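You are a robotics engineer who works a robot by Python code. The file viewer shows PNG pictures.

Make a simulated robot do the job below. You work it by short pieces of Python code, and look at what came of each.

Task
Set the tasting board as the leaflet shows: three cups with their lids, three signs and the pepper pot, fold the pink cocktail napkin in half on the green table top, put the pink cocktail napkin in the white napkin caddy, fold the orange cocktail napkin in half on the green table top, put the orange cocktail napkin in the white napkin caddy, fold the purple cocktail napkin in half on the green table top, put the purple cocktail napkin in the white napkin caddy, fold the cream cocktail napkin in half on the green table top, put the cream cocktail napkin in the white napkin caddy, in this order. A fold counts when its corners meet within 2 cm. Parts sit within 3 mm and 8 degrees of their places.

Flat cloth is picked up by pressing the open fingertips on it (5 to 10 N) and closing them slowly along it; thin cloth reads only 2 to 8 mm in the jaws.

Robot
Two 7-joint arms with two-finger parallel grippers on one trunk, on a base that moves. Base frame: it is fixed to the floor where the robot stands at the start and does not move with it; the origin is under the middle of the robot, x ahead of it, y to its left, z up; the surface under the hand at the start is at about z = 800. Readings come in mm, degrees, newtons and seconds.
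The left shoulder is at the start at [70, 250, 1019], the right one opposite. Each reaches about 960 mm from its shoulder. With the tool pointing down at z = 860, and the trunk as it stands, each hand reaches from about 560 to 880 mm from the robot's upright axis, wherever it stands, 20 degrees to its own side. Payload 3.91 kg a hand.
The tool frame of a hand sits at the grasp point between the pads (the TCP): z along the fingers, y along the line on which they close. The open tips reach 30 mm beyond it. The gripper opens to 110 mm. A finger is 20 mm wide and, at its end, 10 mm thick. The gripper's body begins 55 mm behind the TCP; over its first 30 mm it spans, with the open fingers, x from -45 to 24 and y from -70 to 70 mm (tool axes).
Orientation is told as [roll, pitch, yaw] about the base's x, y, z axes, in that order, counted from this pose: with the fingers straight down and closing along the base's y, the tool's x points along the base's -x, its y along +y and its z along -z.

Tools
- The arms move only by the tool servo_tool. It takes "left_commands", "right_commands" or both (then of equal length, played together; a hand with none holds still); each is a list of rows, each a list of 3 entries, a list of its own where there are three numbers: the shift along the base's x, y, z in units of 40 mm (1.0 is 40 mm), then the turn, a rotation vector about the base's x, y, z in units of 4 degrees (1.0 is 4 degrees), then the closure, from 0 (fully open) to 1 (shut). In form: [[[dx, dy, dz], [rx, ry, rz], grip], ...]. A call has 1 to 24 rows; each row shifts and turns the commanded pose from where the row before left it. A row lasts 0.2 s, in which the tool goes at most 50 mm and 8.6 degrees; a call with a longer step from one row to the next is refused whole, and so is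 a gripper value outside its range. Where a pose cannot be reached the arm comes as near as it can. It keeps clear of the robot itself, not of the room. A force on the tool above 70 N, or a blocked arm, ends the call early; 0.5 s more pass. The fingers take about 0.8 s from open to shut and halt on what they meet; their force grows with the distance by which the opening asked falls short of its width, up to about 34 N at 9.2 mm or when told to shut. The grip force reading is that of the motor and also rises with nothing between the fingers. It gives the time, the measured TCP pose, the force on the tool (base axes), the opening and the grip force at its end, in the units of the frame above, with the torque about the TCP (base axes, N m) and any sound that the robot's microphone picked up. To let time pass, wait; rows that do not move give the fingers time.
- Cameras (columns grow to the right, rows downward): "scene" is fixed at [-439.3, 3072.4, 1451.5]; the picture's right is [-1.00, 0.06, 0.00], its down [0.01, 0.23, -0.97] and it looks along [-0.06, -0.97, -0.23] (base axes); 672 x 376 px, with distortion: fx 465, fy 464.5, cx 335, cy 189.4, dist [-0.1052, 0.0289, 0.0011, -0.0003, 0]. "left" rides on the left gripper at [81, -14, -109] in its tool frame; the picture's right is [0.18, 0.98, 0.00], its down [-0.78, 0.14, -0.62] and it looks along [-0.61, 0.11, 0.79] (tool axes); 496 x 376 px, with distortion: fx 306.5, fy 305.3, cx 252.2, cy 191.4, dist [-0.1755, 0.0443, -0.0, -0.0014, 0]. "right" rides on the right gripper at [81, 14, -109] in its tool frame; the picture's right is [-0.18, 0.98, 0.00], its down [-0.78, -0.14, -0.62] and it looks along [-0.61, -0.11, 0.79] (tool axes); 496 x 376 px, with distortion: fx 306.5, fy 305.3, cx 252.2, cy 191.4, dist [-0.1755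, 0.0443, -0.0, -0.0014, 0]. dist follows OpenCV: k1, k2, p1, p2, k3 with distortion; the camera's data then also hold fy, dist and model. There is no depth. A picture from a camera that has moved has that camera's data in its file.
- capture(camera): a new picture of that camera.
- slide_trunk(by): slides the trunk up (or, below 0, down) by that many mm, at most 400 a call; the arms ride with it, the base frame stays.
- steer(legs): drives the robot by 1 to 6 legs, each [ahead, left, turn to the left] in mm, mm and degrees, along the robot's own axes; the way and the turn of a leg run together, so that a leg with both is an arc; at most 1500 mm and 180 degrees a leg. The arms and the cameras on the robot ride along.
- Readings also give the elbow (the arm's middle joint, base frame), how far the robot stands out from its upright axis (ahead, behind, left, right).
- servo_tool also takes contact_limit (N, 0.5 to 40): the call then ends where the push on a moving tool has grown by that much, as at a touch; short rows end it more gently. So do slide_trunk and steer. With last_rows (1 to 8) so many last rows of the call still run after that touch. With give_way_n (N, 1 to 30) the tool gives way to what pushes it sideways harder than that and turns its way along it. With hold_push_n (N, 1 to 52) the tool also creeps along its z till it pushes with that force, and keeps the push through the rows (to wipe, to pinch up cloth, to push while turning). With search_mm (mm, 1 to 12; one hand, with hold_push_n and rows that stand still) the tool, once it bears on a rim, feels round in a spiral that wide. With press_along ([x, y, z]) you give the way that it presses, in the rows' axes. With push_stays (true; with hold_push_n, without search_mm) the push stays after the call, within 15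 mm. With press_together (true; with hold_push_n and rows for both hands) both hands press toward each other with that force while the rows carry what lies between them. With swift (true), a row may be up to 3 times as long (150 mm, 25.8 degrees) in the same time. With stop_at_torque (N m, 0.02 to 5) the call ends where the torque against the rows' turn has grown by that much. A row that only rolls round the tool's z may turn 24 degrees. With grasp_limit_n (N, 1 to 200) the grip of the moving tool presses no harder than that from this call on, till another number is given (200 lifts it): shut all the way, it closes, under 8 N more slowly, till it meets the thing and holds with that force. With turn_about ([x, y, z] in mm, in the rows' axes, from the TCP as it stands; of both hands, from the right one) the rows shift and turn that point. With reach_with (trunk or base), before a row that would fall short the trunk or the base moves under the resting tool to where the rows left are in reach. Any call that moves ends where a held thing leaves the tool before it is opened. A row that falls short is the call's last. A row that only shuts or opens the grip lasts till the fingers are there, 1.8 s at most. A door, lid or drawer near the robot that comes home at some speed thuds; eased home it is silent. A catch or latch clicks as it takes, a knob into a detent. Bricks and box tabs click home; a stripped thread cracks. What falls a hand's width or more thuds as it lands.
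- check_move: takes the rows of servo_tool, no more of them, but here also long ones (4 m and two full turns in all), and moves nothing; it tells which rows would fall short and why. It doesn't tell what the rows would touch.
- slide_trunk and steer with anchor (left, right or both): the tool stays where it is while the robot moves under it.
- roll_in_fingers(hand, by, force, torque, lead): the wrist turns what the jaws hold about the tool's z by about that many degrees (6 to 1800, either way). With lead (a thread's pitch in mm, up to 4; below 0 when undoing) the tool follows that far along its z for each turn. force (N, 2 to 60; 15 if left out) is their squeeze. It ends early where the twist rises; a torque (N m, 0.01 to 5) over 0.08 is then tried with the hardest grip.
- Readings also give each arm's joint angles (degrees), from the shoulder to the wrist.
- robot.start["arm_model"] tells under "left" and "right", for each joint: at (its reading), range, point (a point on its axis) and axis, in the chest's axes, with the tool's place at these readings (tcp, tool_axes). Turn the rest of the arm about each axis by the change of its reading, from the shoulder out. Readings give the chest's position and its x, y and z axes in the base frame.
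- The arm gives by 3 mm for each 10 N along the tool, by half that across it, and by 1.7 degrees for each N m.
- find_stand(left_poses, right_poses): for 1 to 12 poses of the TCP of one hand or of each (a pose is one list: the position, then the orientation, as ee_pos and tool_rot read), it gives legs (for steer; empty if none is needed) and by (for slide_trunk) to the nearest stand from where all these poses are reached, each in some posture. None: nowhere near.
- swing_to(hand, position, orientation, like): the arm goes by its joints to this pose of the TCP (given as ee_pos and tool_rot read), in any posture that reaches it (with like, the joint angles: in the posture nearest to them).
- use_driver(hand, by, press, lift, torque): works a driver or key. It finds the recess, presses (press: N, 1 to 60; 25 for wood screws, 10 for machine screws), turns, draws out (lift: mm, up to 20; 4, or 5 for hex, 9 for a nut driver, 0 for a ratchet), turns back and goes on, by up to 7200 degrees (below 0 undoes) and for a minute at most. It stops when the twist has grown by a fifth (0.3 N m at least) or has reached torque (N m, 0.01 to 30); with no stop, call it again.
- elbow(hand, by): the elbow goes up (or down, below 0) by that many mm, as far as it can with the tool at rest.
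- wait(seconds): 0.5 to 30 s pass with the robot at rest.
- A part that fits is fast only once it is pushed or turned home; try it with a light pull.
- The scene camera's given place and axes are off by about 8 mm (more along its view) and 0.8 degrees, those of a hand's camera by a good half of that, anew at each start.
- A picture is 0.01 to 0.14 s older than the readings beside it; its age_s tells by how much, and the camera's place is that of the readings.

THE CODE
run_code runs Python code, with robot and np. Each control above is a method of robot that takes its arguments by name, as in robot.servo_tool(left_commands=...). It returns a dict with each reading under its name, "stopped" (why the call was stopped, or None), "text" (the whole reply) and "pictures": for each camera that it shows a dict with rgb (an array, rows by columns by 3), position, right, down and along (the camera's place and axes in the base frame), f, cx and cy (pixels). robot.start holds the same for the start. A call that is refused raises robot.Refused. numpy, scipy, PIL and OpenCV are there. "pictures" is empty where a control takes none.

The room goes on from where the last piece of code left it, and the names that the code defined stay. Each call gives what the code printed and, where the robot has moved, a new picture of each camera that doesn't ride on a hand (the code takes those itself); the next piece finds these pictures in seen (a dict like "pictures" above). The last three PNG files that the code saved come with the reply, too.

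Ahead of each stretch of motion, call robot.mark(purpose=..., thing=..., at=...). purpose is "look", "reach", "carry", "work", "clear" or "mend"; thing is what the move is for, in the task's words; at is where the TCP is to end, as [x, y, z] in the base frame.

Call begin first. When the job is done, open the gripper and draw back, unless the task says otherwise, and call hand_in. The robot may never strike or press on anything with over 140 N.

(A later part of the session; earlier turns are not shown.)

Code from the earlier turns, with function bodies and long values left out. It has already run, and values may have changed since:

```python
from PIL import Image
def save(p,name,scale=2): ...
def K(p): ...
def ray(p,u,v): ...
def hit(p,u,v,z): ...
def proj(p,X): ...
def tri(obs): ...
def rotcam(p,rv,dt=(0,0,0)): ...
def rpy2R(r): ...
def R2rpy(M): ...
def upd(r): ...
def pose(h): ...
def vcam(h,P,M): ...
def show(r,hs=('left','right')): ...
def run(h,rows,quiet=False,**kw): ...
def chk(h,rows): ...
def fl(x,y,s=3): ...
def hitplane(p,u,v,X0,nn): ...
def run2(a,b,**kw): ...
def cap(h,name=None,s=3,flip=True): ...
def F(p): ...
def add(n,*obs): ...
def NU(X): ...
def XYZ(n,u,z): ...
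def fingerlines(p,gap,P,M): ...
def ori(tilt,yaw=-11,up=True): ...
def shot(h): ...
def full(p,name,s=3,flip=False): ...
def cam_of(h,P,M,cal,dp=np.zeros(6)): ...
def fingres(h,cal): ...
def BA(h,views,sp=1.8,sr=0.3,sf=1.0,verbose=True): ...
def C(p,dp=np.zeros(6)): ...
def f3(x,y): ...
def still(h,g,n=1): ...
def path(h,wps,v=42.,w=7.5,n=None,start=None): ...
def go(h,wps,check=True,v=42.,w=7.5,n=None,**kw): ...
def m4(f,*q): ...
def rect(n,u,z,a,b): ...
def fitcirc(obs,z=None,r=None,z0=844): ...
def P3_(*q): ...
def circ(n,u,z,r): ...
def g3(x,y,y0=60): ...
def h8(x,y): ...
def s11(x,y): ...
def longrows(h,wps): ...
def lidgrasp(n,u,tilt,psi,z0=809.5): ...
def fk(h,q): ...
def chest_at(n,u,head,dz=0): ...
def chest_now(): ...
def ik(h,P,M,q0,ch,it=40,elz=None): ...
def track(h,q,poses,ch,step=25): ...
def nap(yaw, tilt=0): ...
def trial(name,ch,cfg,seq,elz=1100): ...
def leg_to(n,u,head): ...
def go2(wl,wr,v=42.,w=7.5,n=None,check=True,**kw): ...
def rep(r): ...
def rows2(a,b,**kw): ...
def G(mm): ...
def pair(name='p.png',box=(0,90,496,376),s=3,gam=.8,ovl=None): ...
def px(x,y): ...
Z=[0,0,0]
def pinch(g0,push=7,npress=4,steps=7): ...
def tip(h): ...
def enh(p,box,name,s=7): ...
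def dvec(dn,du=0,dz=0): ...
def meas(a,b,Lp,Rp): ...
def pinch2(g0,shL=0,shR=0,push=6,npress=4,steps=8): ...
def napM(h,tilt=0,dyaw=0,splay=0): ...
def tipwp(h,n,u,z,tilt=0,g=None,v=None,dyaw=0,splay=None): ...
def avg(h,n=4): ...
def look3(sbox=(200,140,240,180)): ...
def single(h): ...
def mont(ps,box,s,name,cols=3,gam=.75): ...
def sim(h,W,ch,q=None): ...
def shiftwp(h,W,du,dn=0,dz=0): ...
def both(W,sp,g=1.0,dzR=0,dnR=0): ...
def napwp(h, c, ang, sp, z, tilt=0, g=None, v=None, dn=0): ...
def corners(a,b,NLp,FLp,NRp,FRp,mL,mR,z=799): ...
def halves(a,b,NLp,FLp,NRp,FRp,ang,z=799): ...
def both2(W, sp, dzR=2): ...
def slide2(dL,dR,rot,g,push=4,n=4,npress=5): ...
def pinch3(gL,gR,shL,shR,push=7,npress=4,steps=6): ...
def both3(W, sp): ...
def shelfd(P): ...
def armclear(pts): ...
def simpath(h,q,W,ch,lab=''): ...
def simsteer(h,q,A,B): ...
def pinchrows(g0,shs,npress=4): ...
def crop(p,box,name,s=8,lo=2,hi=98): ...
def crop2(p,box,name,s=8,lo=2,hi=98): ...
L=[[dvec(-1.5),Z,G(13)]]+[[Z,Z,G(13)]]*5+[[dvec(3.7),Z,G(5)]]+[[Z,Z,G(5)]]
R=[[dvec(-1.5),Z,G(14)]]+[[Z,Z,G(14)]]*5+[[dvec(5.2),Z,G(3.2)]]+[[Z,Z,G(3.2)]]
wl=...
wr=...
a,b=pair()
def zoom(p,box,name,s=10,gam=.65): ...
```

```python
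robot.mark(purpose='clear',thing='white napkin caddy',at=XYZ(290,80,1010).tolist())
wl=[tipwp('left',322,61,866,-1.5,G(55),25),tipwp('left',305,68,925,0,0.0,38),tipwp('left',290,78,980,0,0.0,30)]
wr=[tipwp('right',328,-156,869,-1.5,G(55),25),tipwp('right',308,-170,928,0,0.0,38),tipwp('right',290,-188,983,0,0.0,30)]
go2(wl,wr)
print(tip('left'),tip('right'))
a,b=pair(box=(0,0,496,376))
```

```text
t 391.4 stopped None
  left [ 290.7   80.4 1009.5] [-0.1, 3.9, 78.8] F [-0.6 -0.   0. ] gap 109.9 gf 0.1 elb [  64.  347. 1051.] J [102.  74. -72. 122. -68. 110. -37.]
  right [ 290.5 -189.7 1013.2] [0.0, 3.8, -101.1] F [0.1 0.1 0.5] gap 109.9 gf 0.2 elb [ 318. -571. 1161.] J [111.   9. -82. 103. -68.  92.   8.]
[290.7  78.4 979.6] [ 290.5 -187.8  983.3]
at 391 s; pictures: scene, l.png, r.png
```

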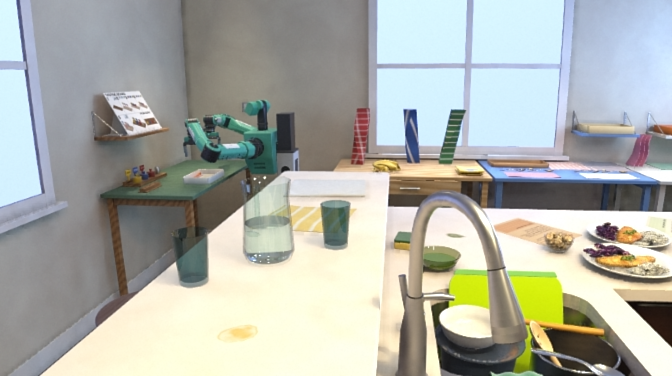

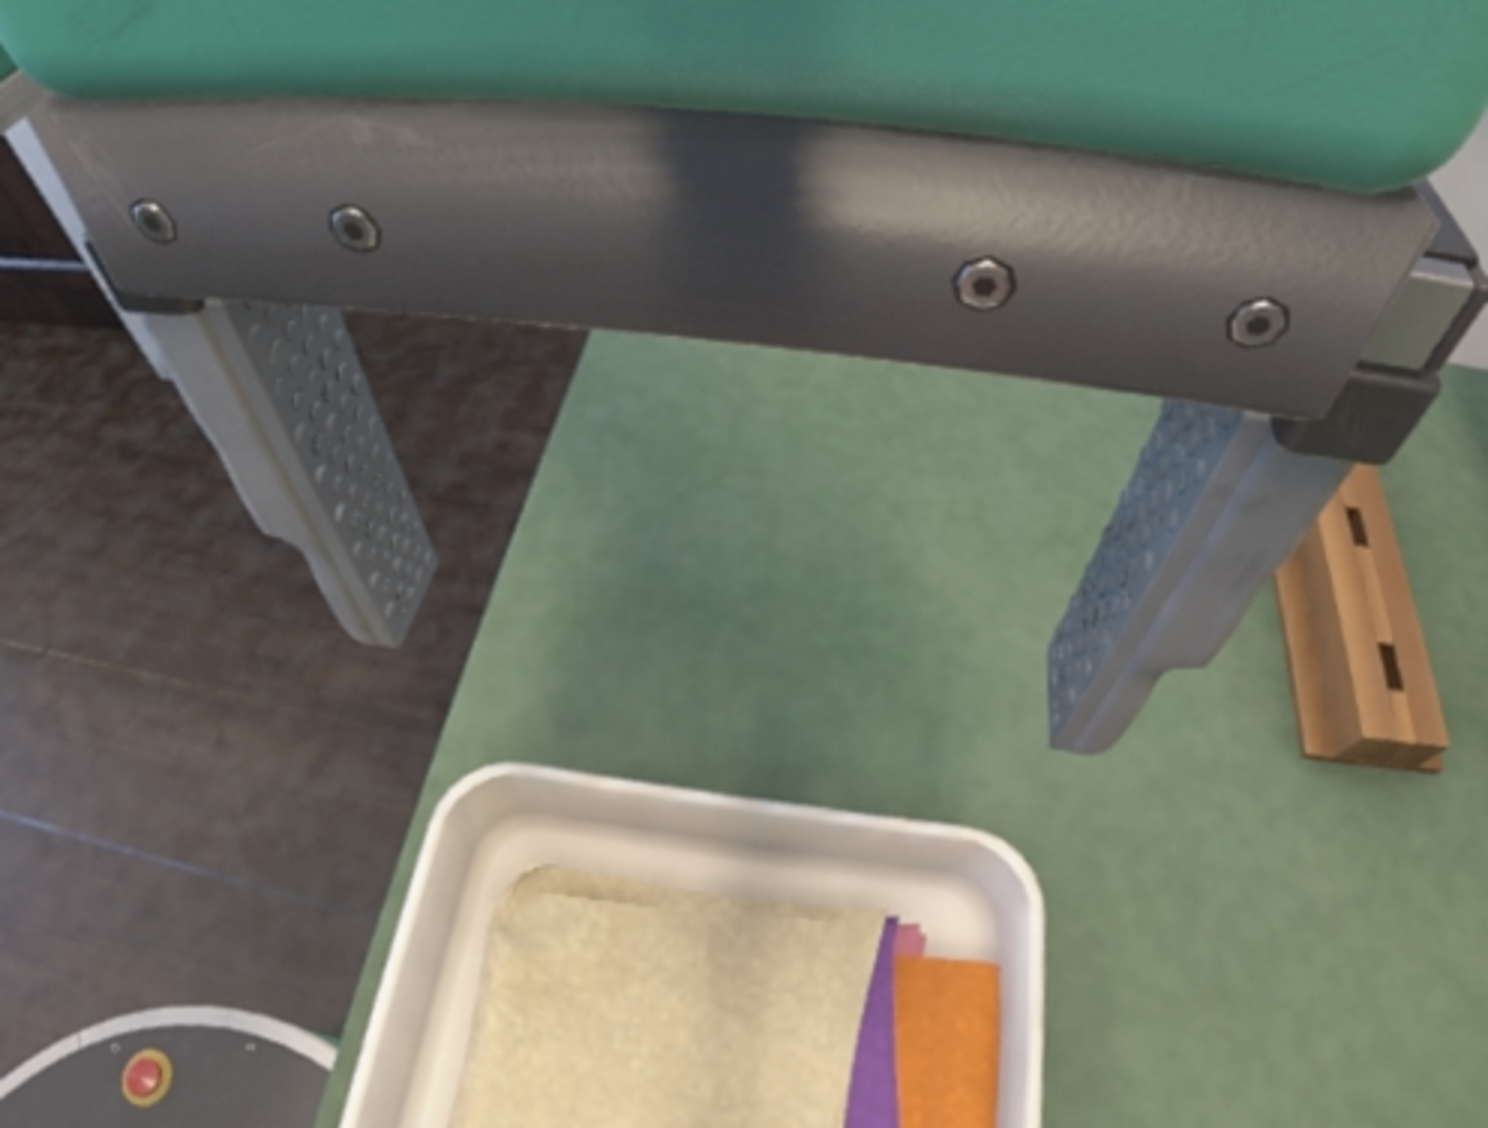

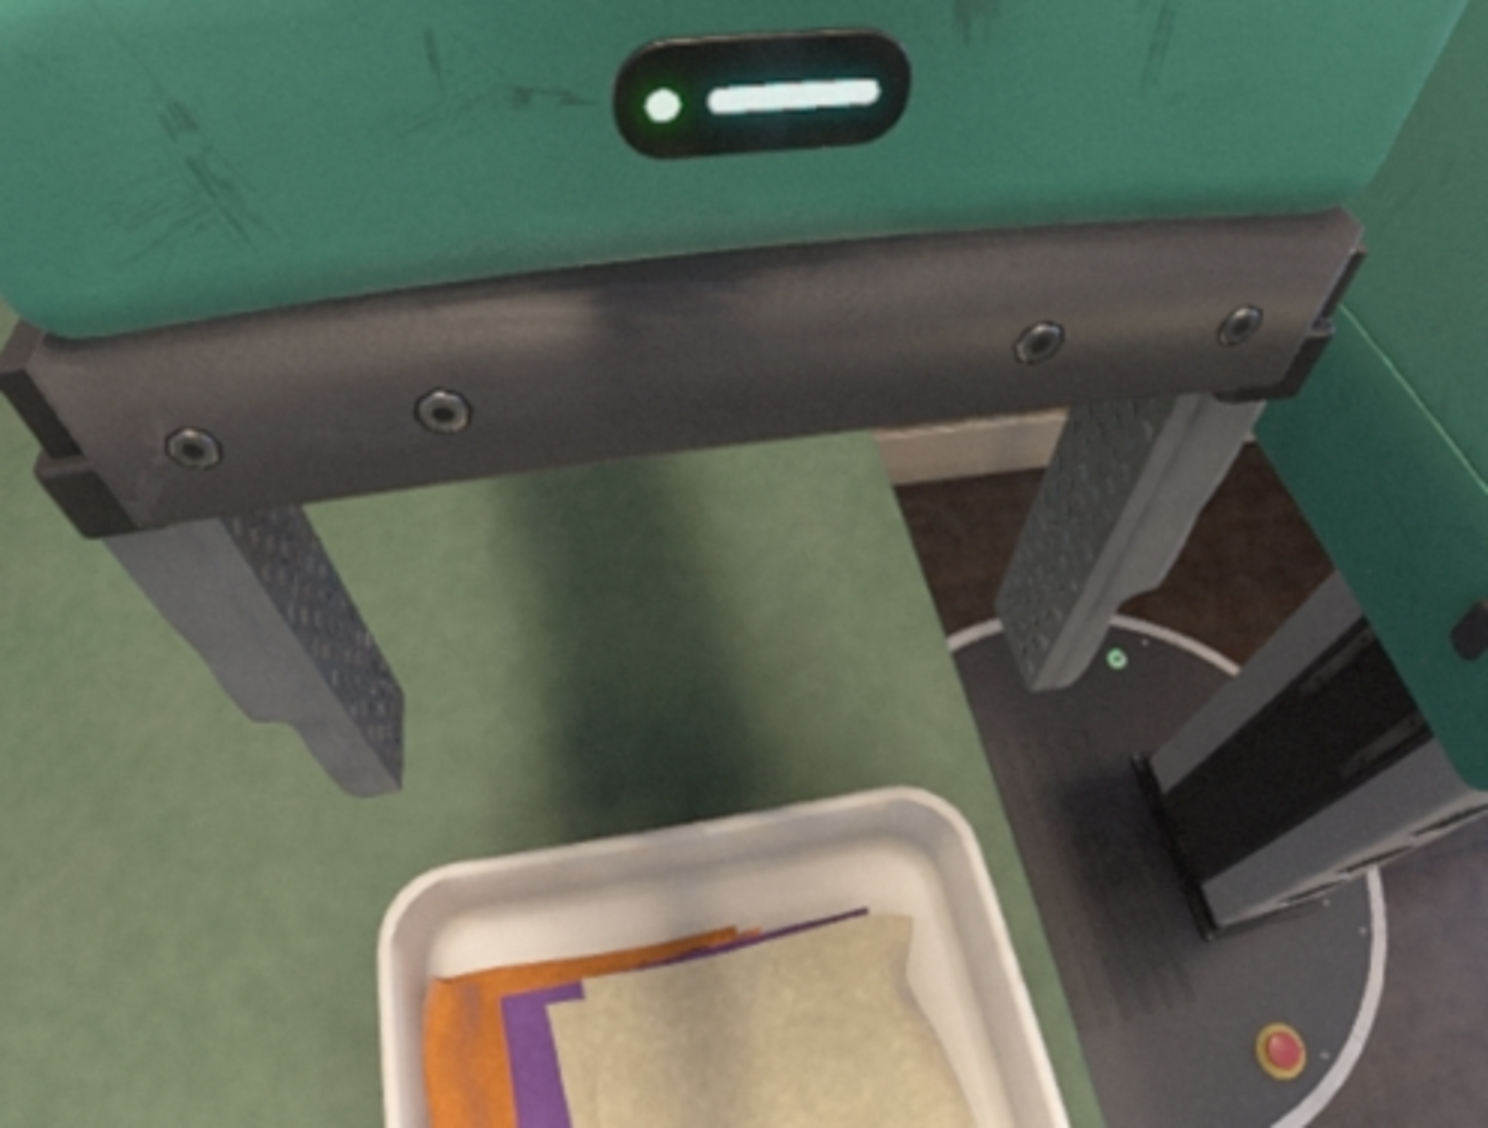

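```python
cb=C(b)
def m(c,q,z): return NU(hit(c,q[0]/3-.5,q[1]/3-.5,z))
p1,p2=m(cb,(547,1005),812),m(cb,(582,981),813);print('cream right',p1,p2,np.linalg.norm(p1-p2))
p1,p2=m(cb,(735,927),809),m(cb,(760,930),808);print('orange right',p1,p2,np.linalg.norm(p1-p2))
s_=shot('scene')
zoom(s_,(100,140,250,210),'e1.png',s=9,gam=.8)
zoom(b,(135,290,315,376),'e2.png',s=8,gam=.7)
zoom(a,(230,285,340,345),'e3.png',s=12,gam=.8)
```

```text
cream right [ 350.7 -166.2  812. ] [ 338.4 -172.1  813. ] 13.675213719220471
orange right [ 285.7 -182.2  809. ] [ 277.5 -179.9  808. ] 8.573347228821593
Traceback (most recent call last):
  File "code184", line 5, in <module>
    s_=shot('scene')
  File "code14", line 10, in shot
    p['P'],p['M']=pose(h);p['h']=h;p['gap']=state[h+'_finger_gap'];return p
                  ~~~~^^^
  File "code4", line 12, in pose
    def pose(h): return np.array(state[h+'_ee_pos'],float), rpy2R(state[h+'_tool_rot'])
                                 ~~~~~^^^^^^^^^^^^^
KeyError: 'scene_ee_pos'
at 391 s; pictures: none, as the robot has not moved
```

```python
zoom(seen['scene'],(100,140,250,210),'e1.png',s=9,gam=.8)
zoom(b,(135,290,315,376),'e2.png',s=8,gam=.7)
zoom(a,(230,285,340,345),'e3.png',s=12,gam=.8)
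```

```text
at 391 s; pictures: e1.png, e2.png, e3.png
```

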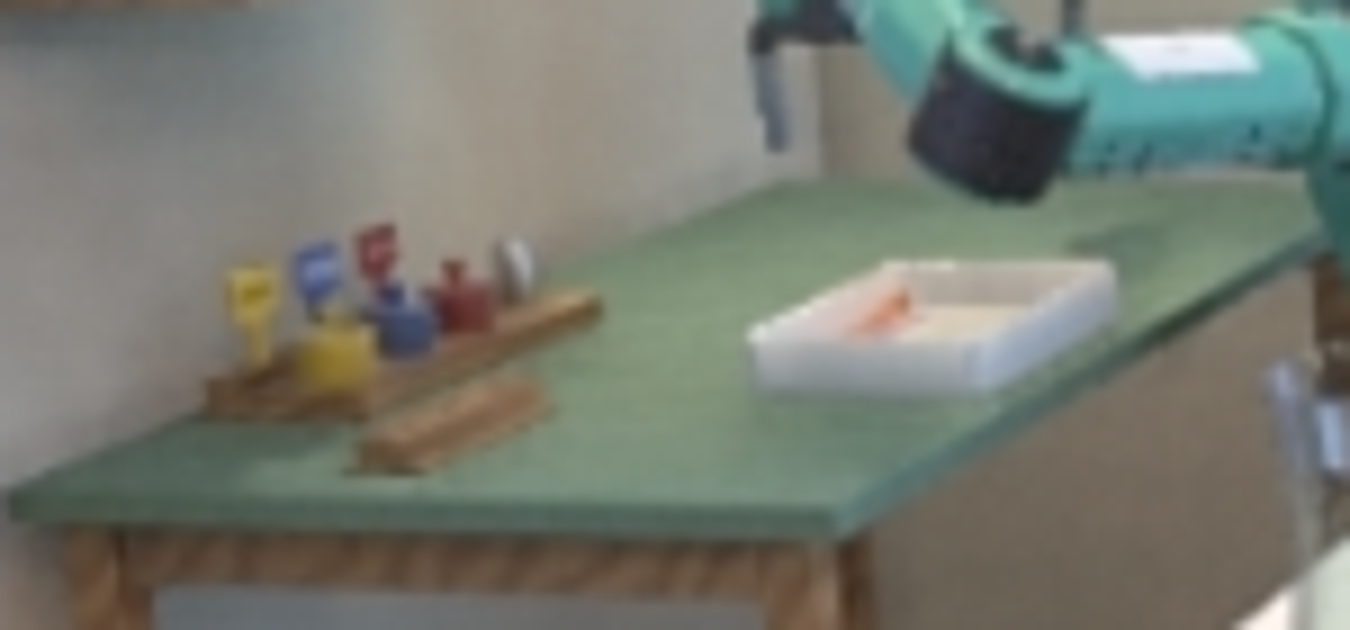

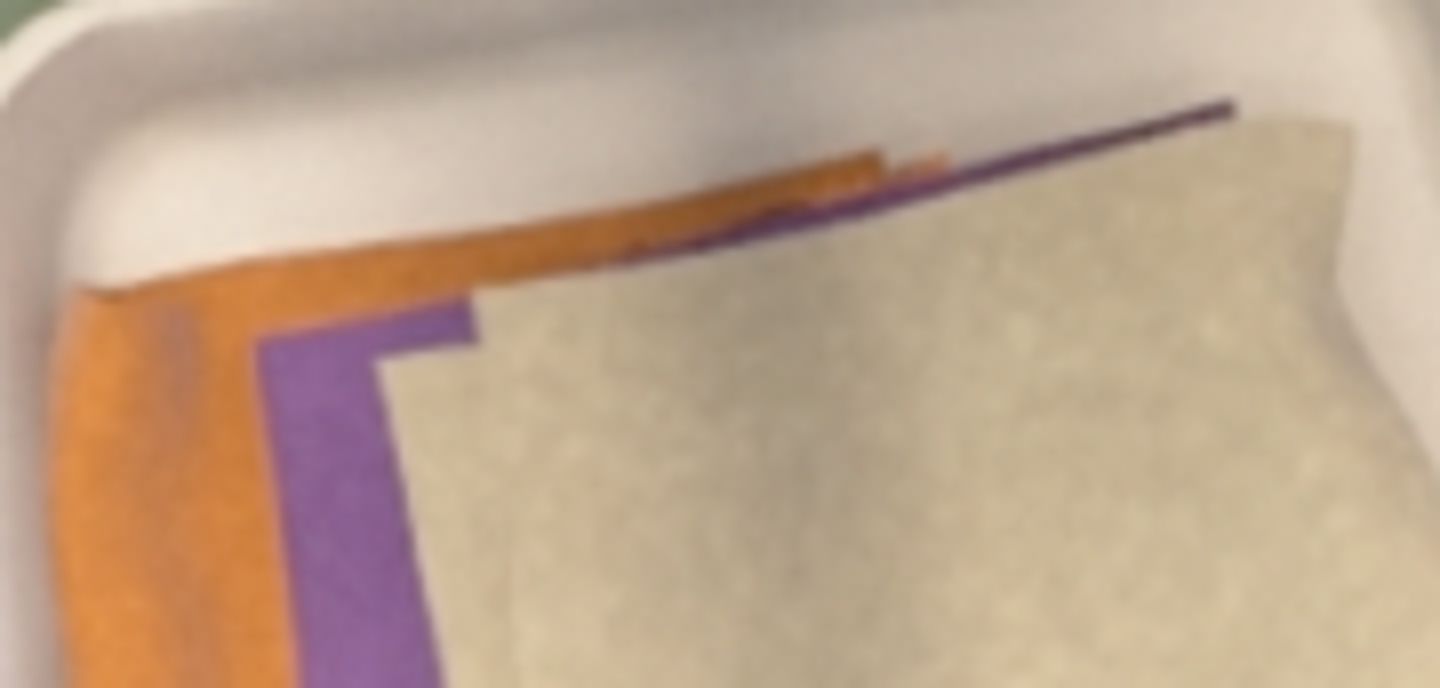

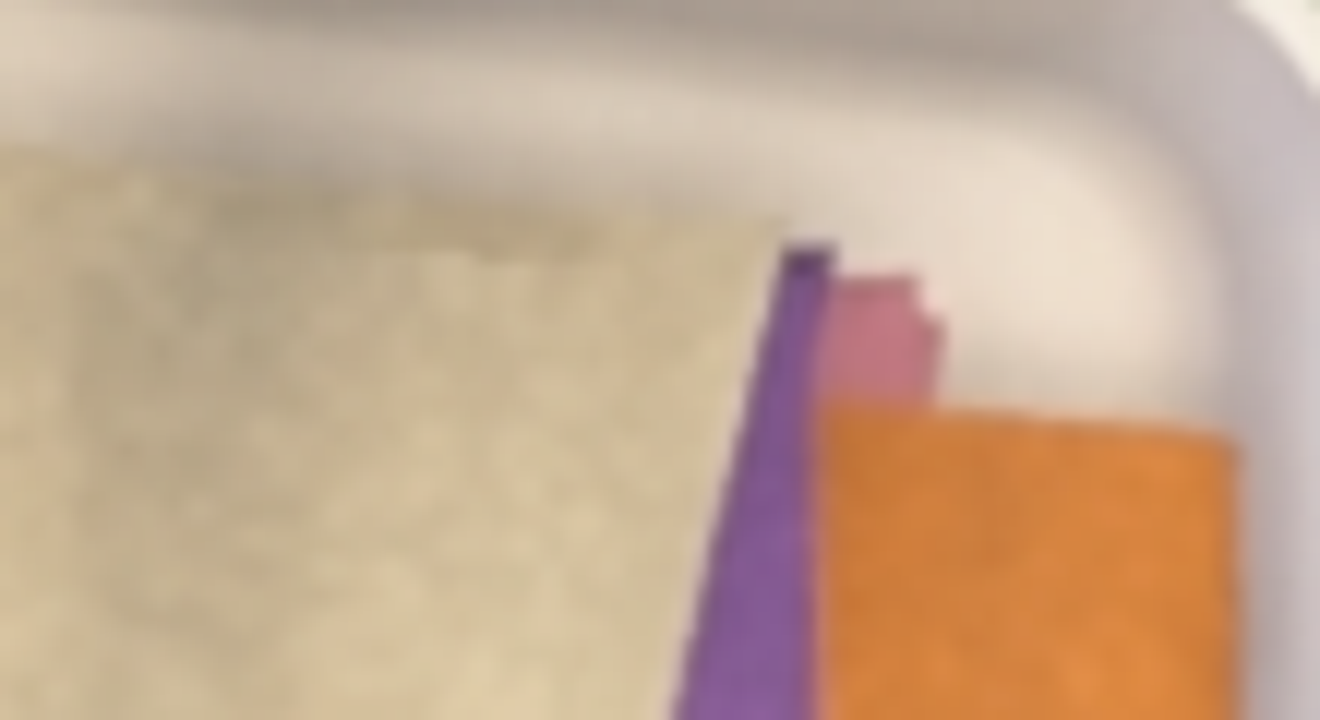

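Request:
hand_in()

```text
Handed in.
```

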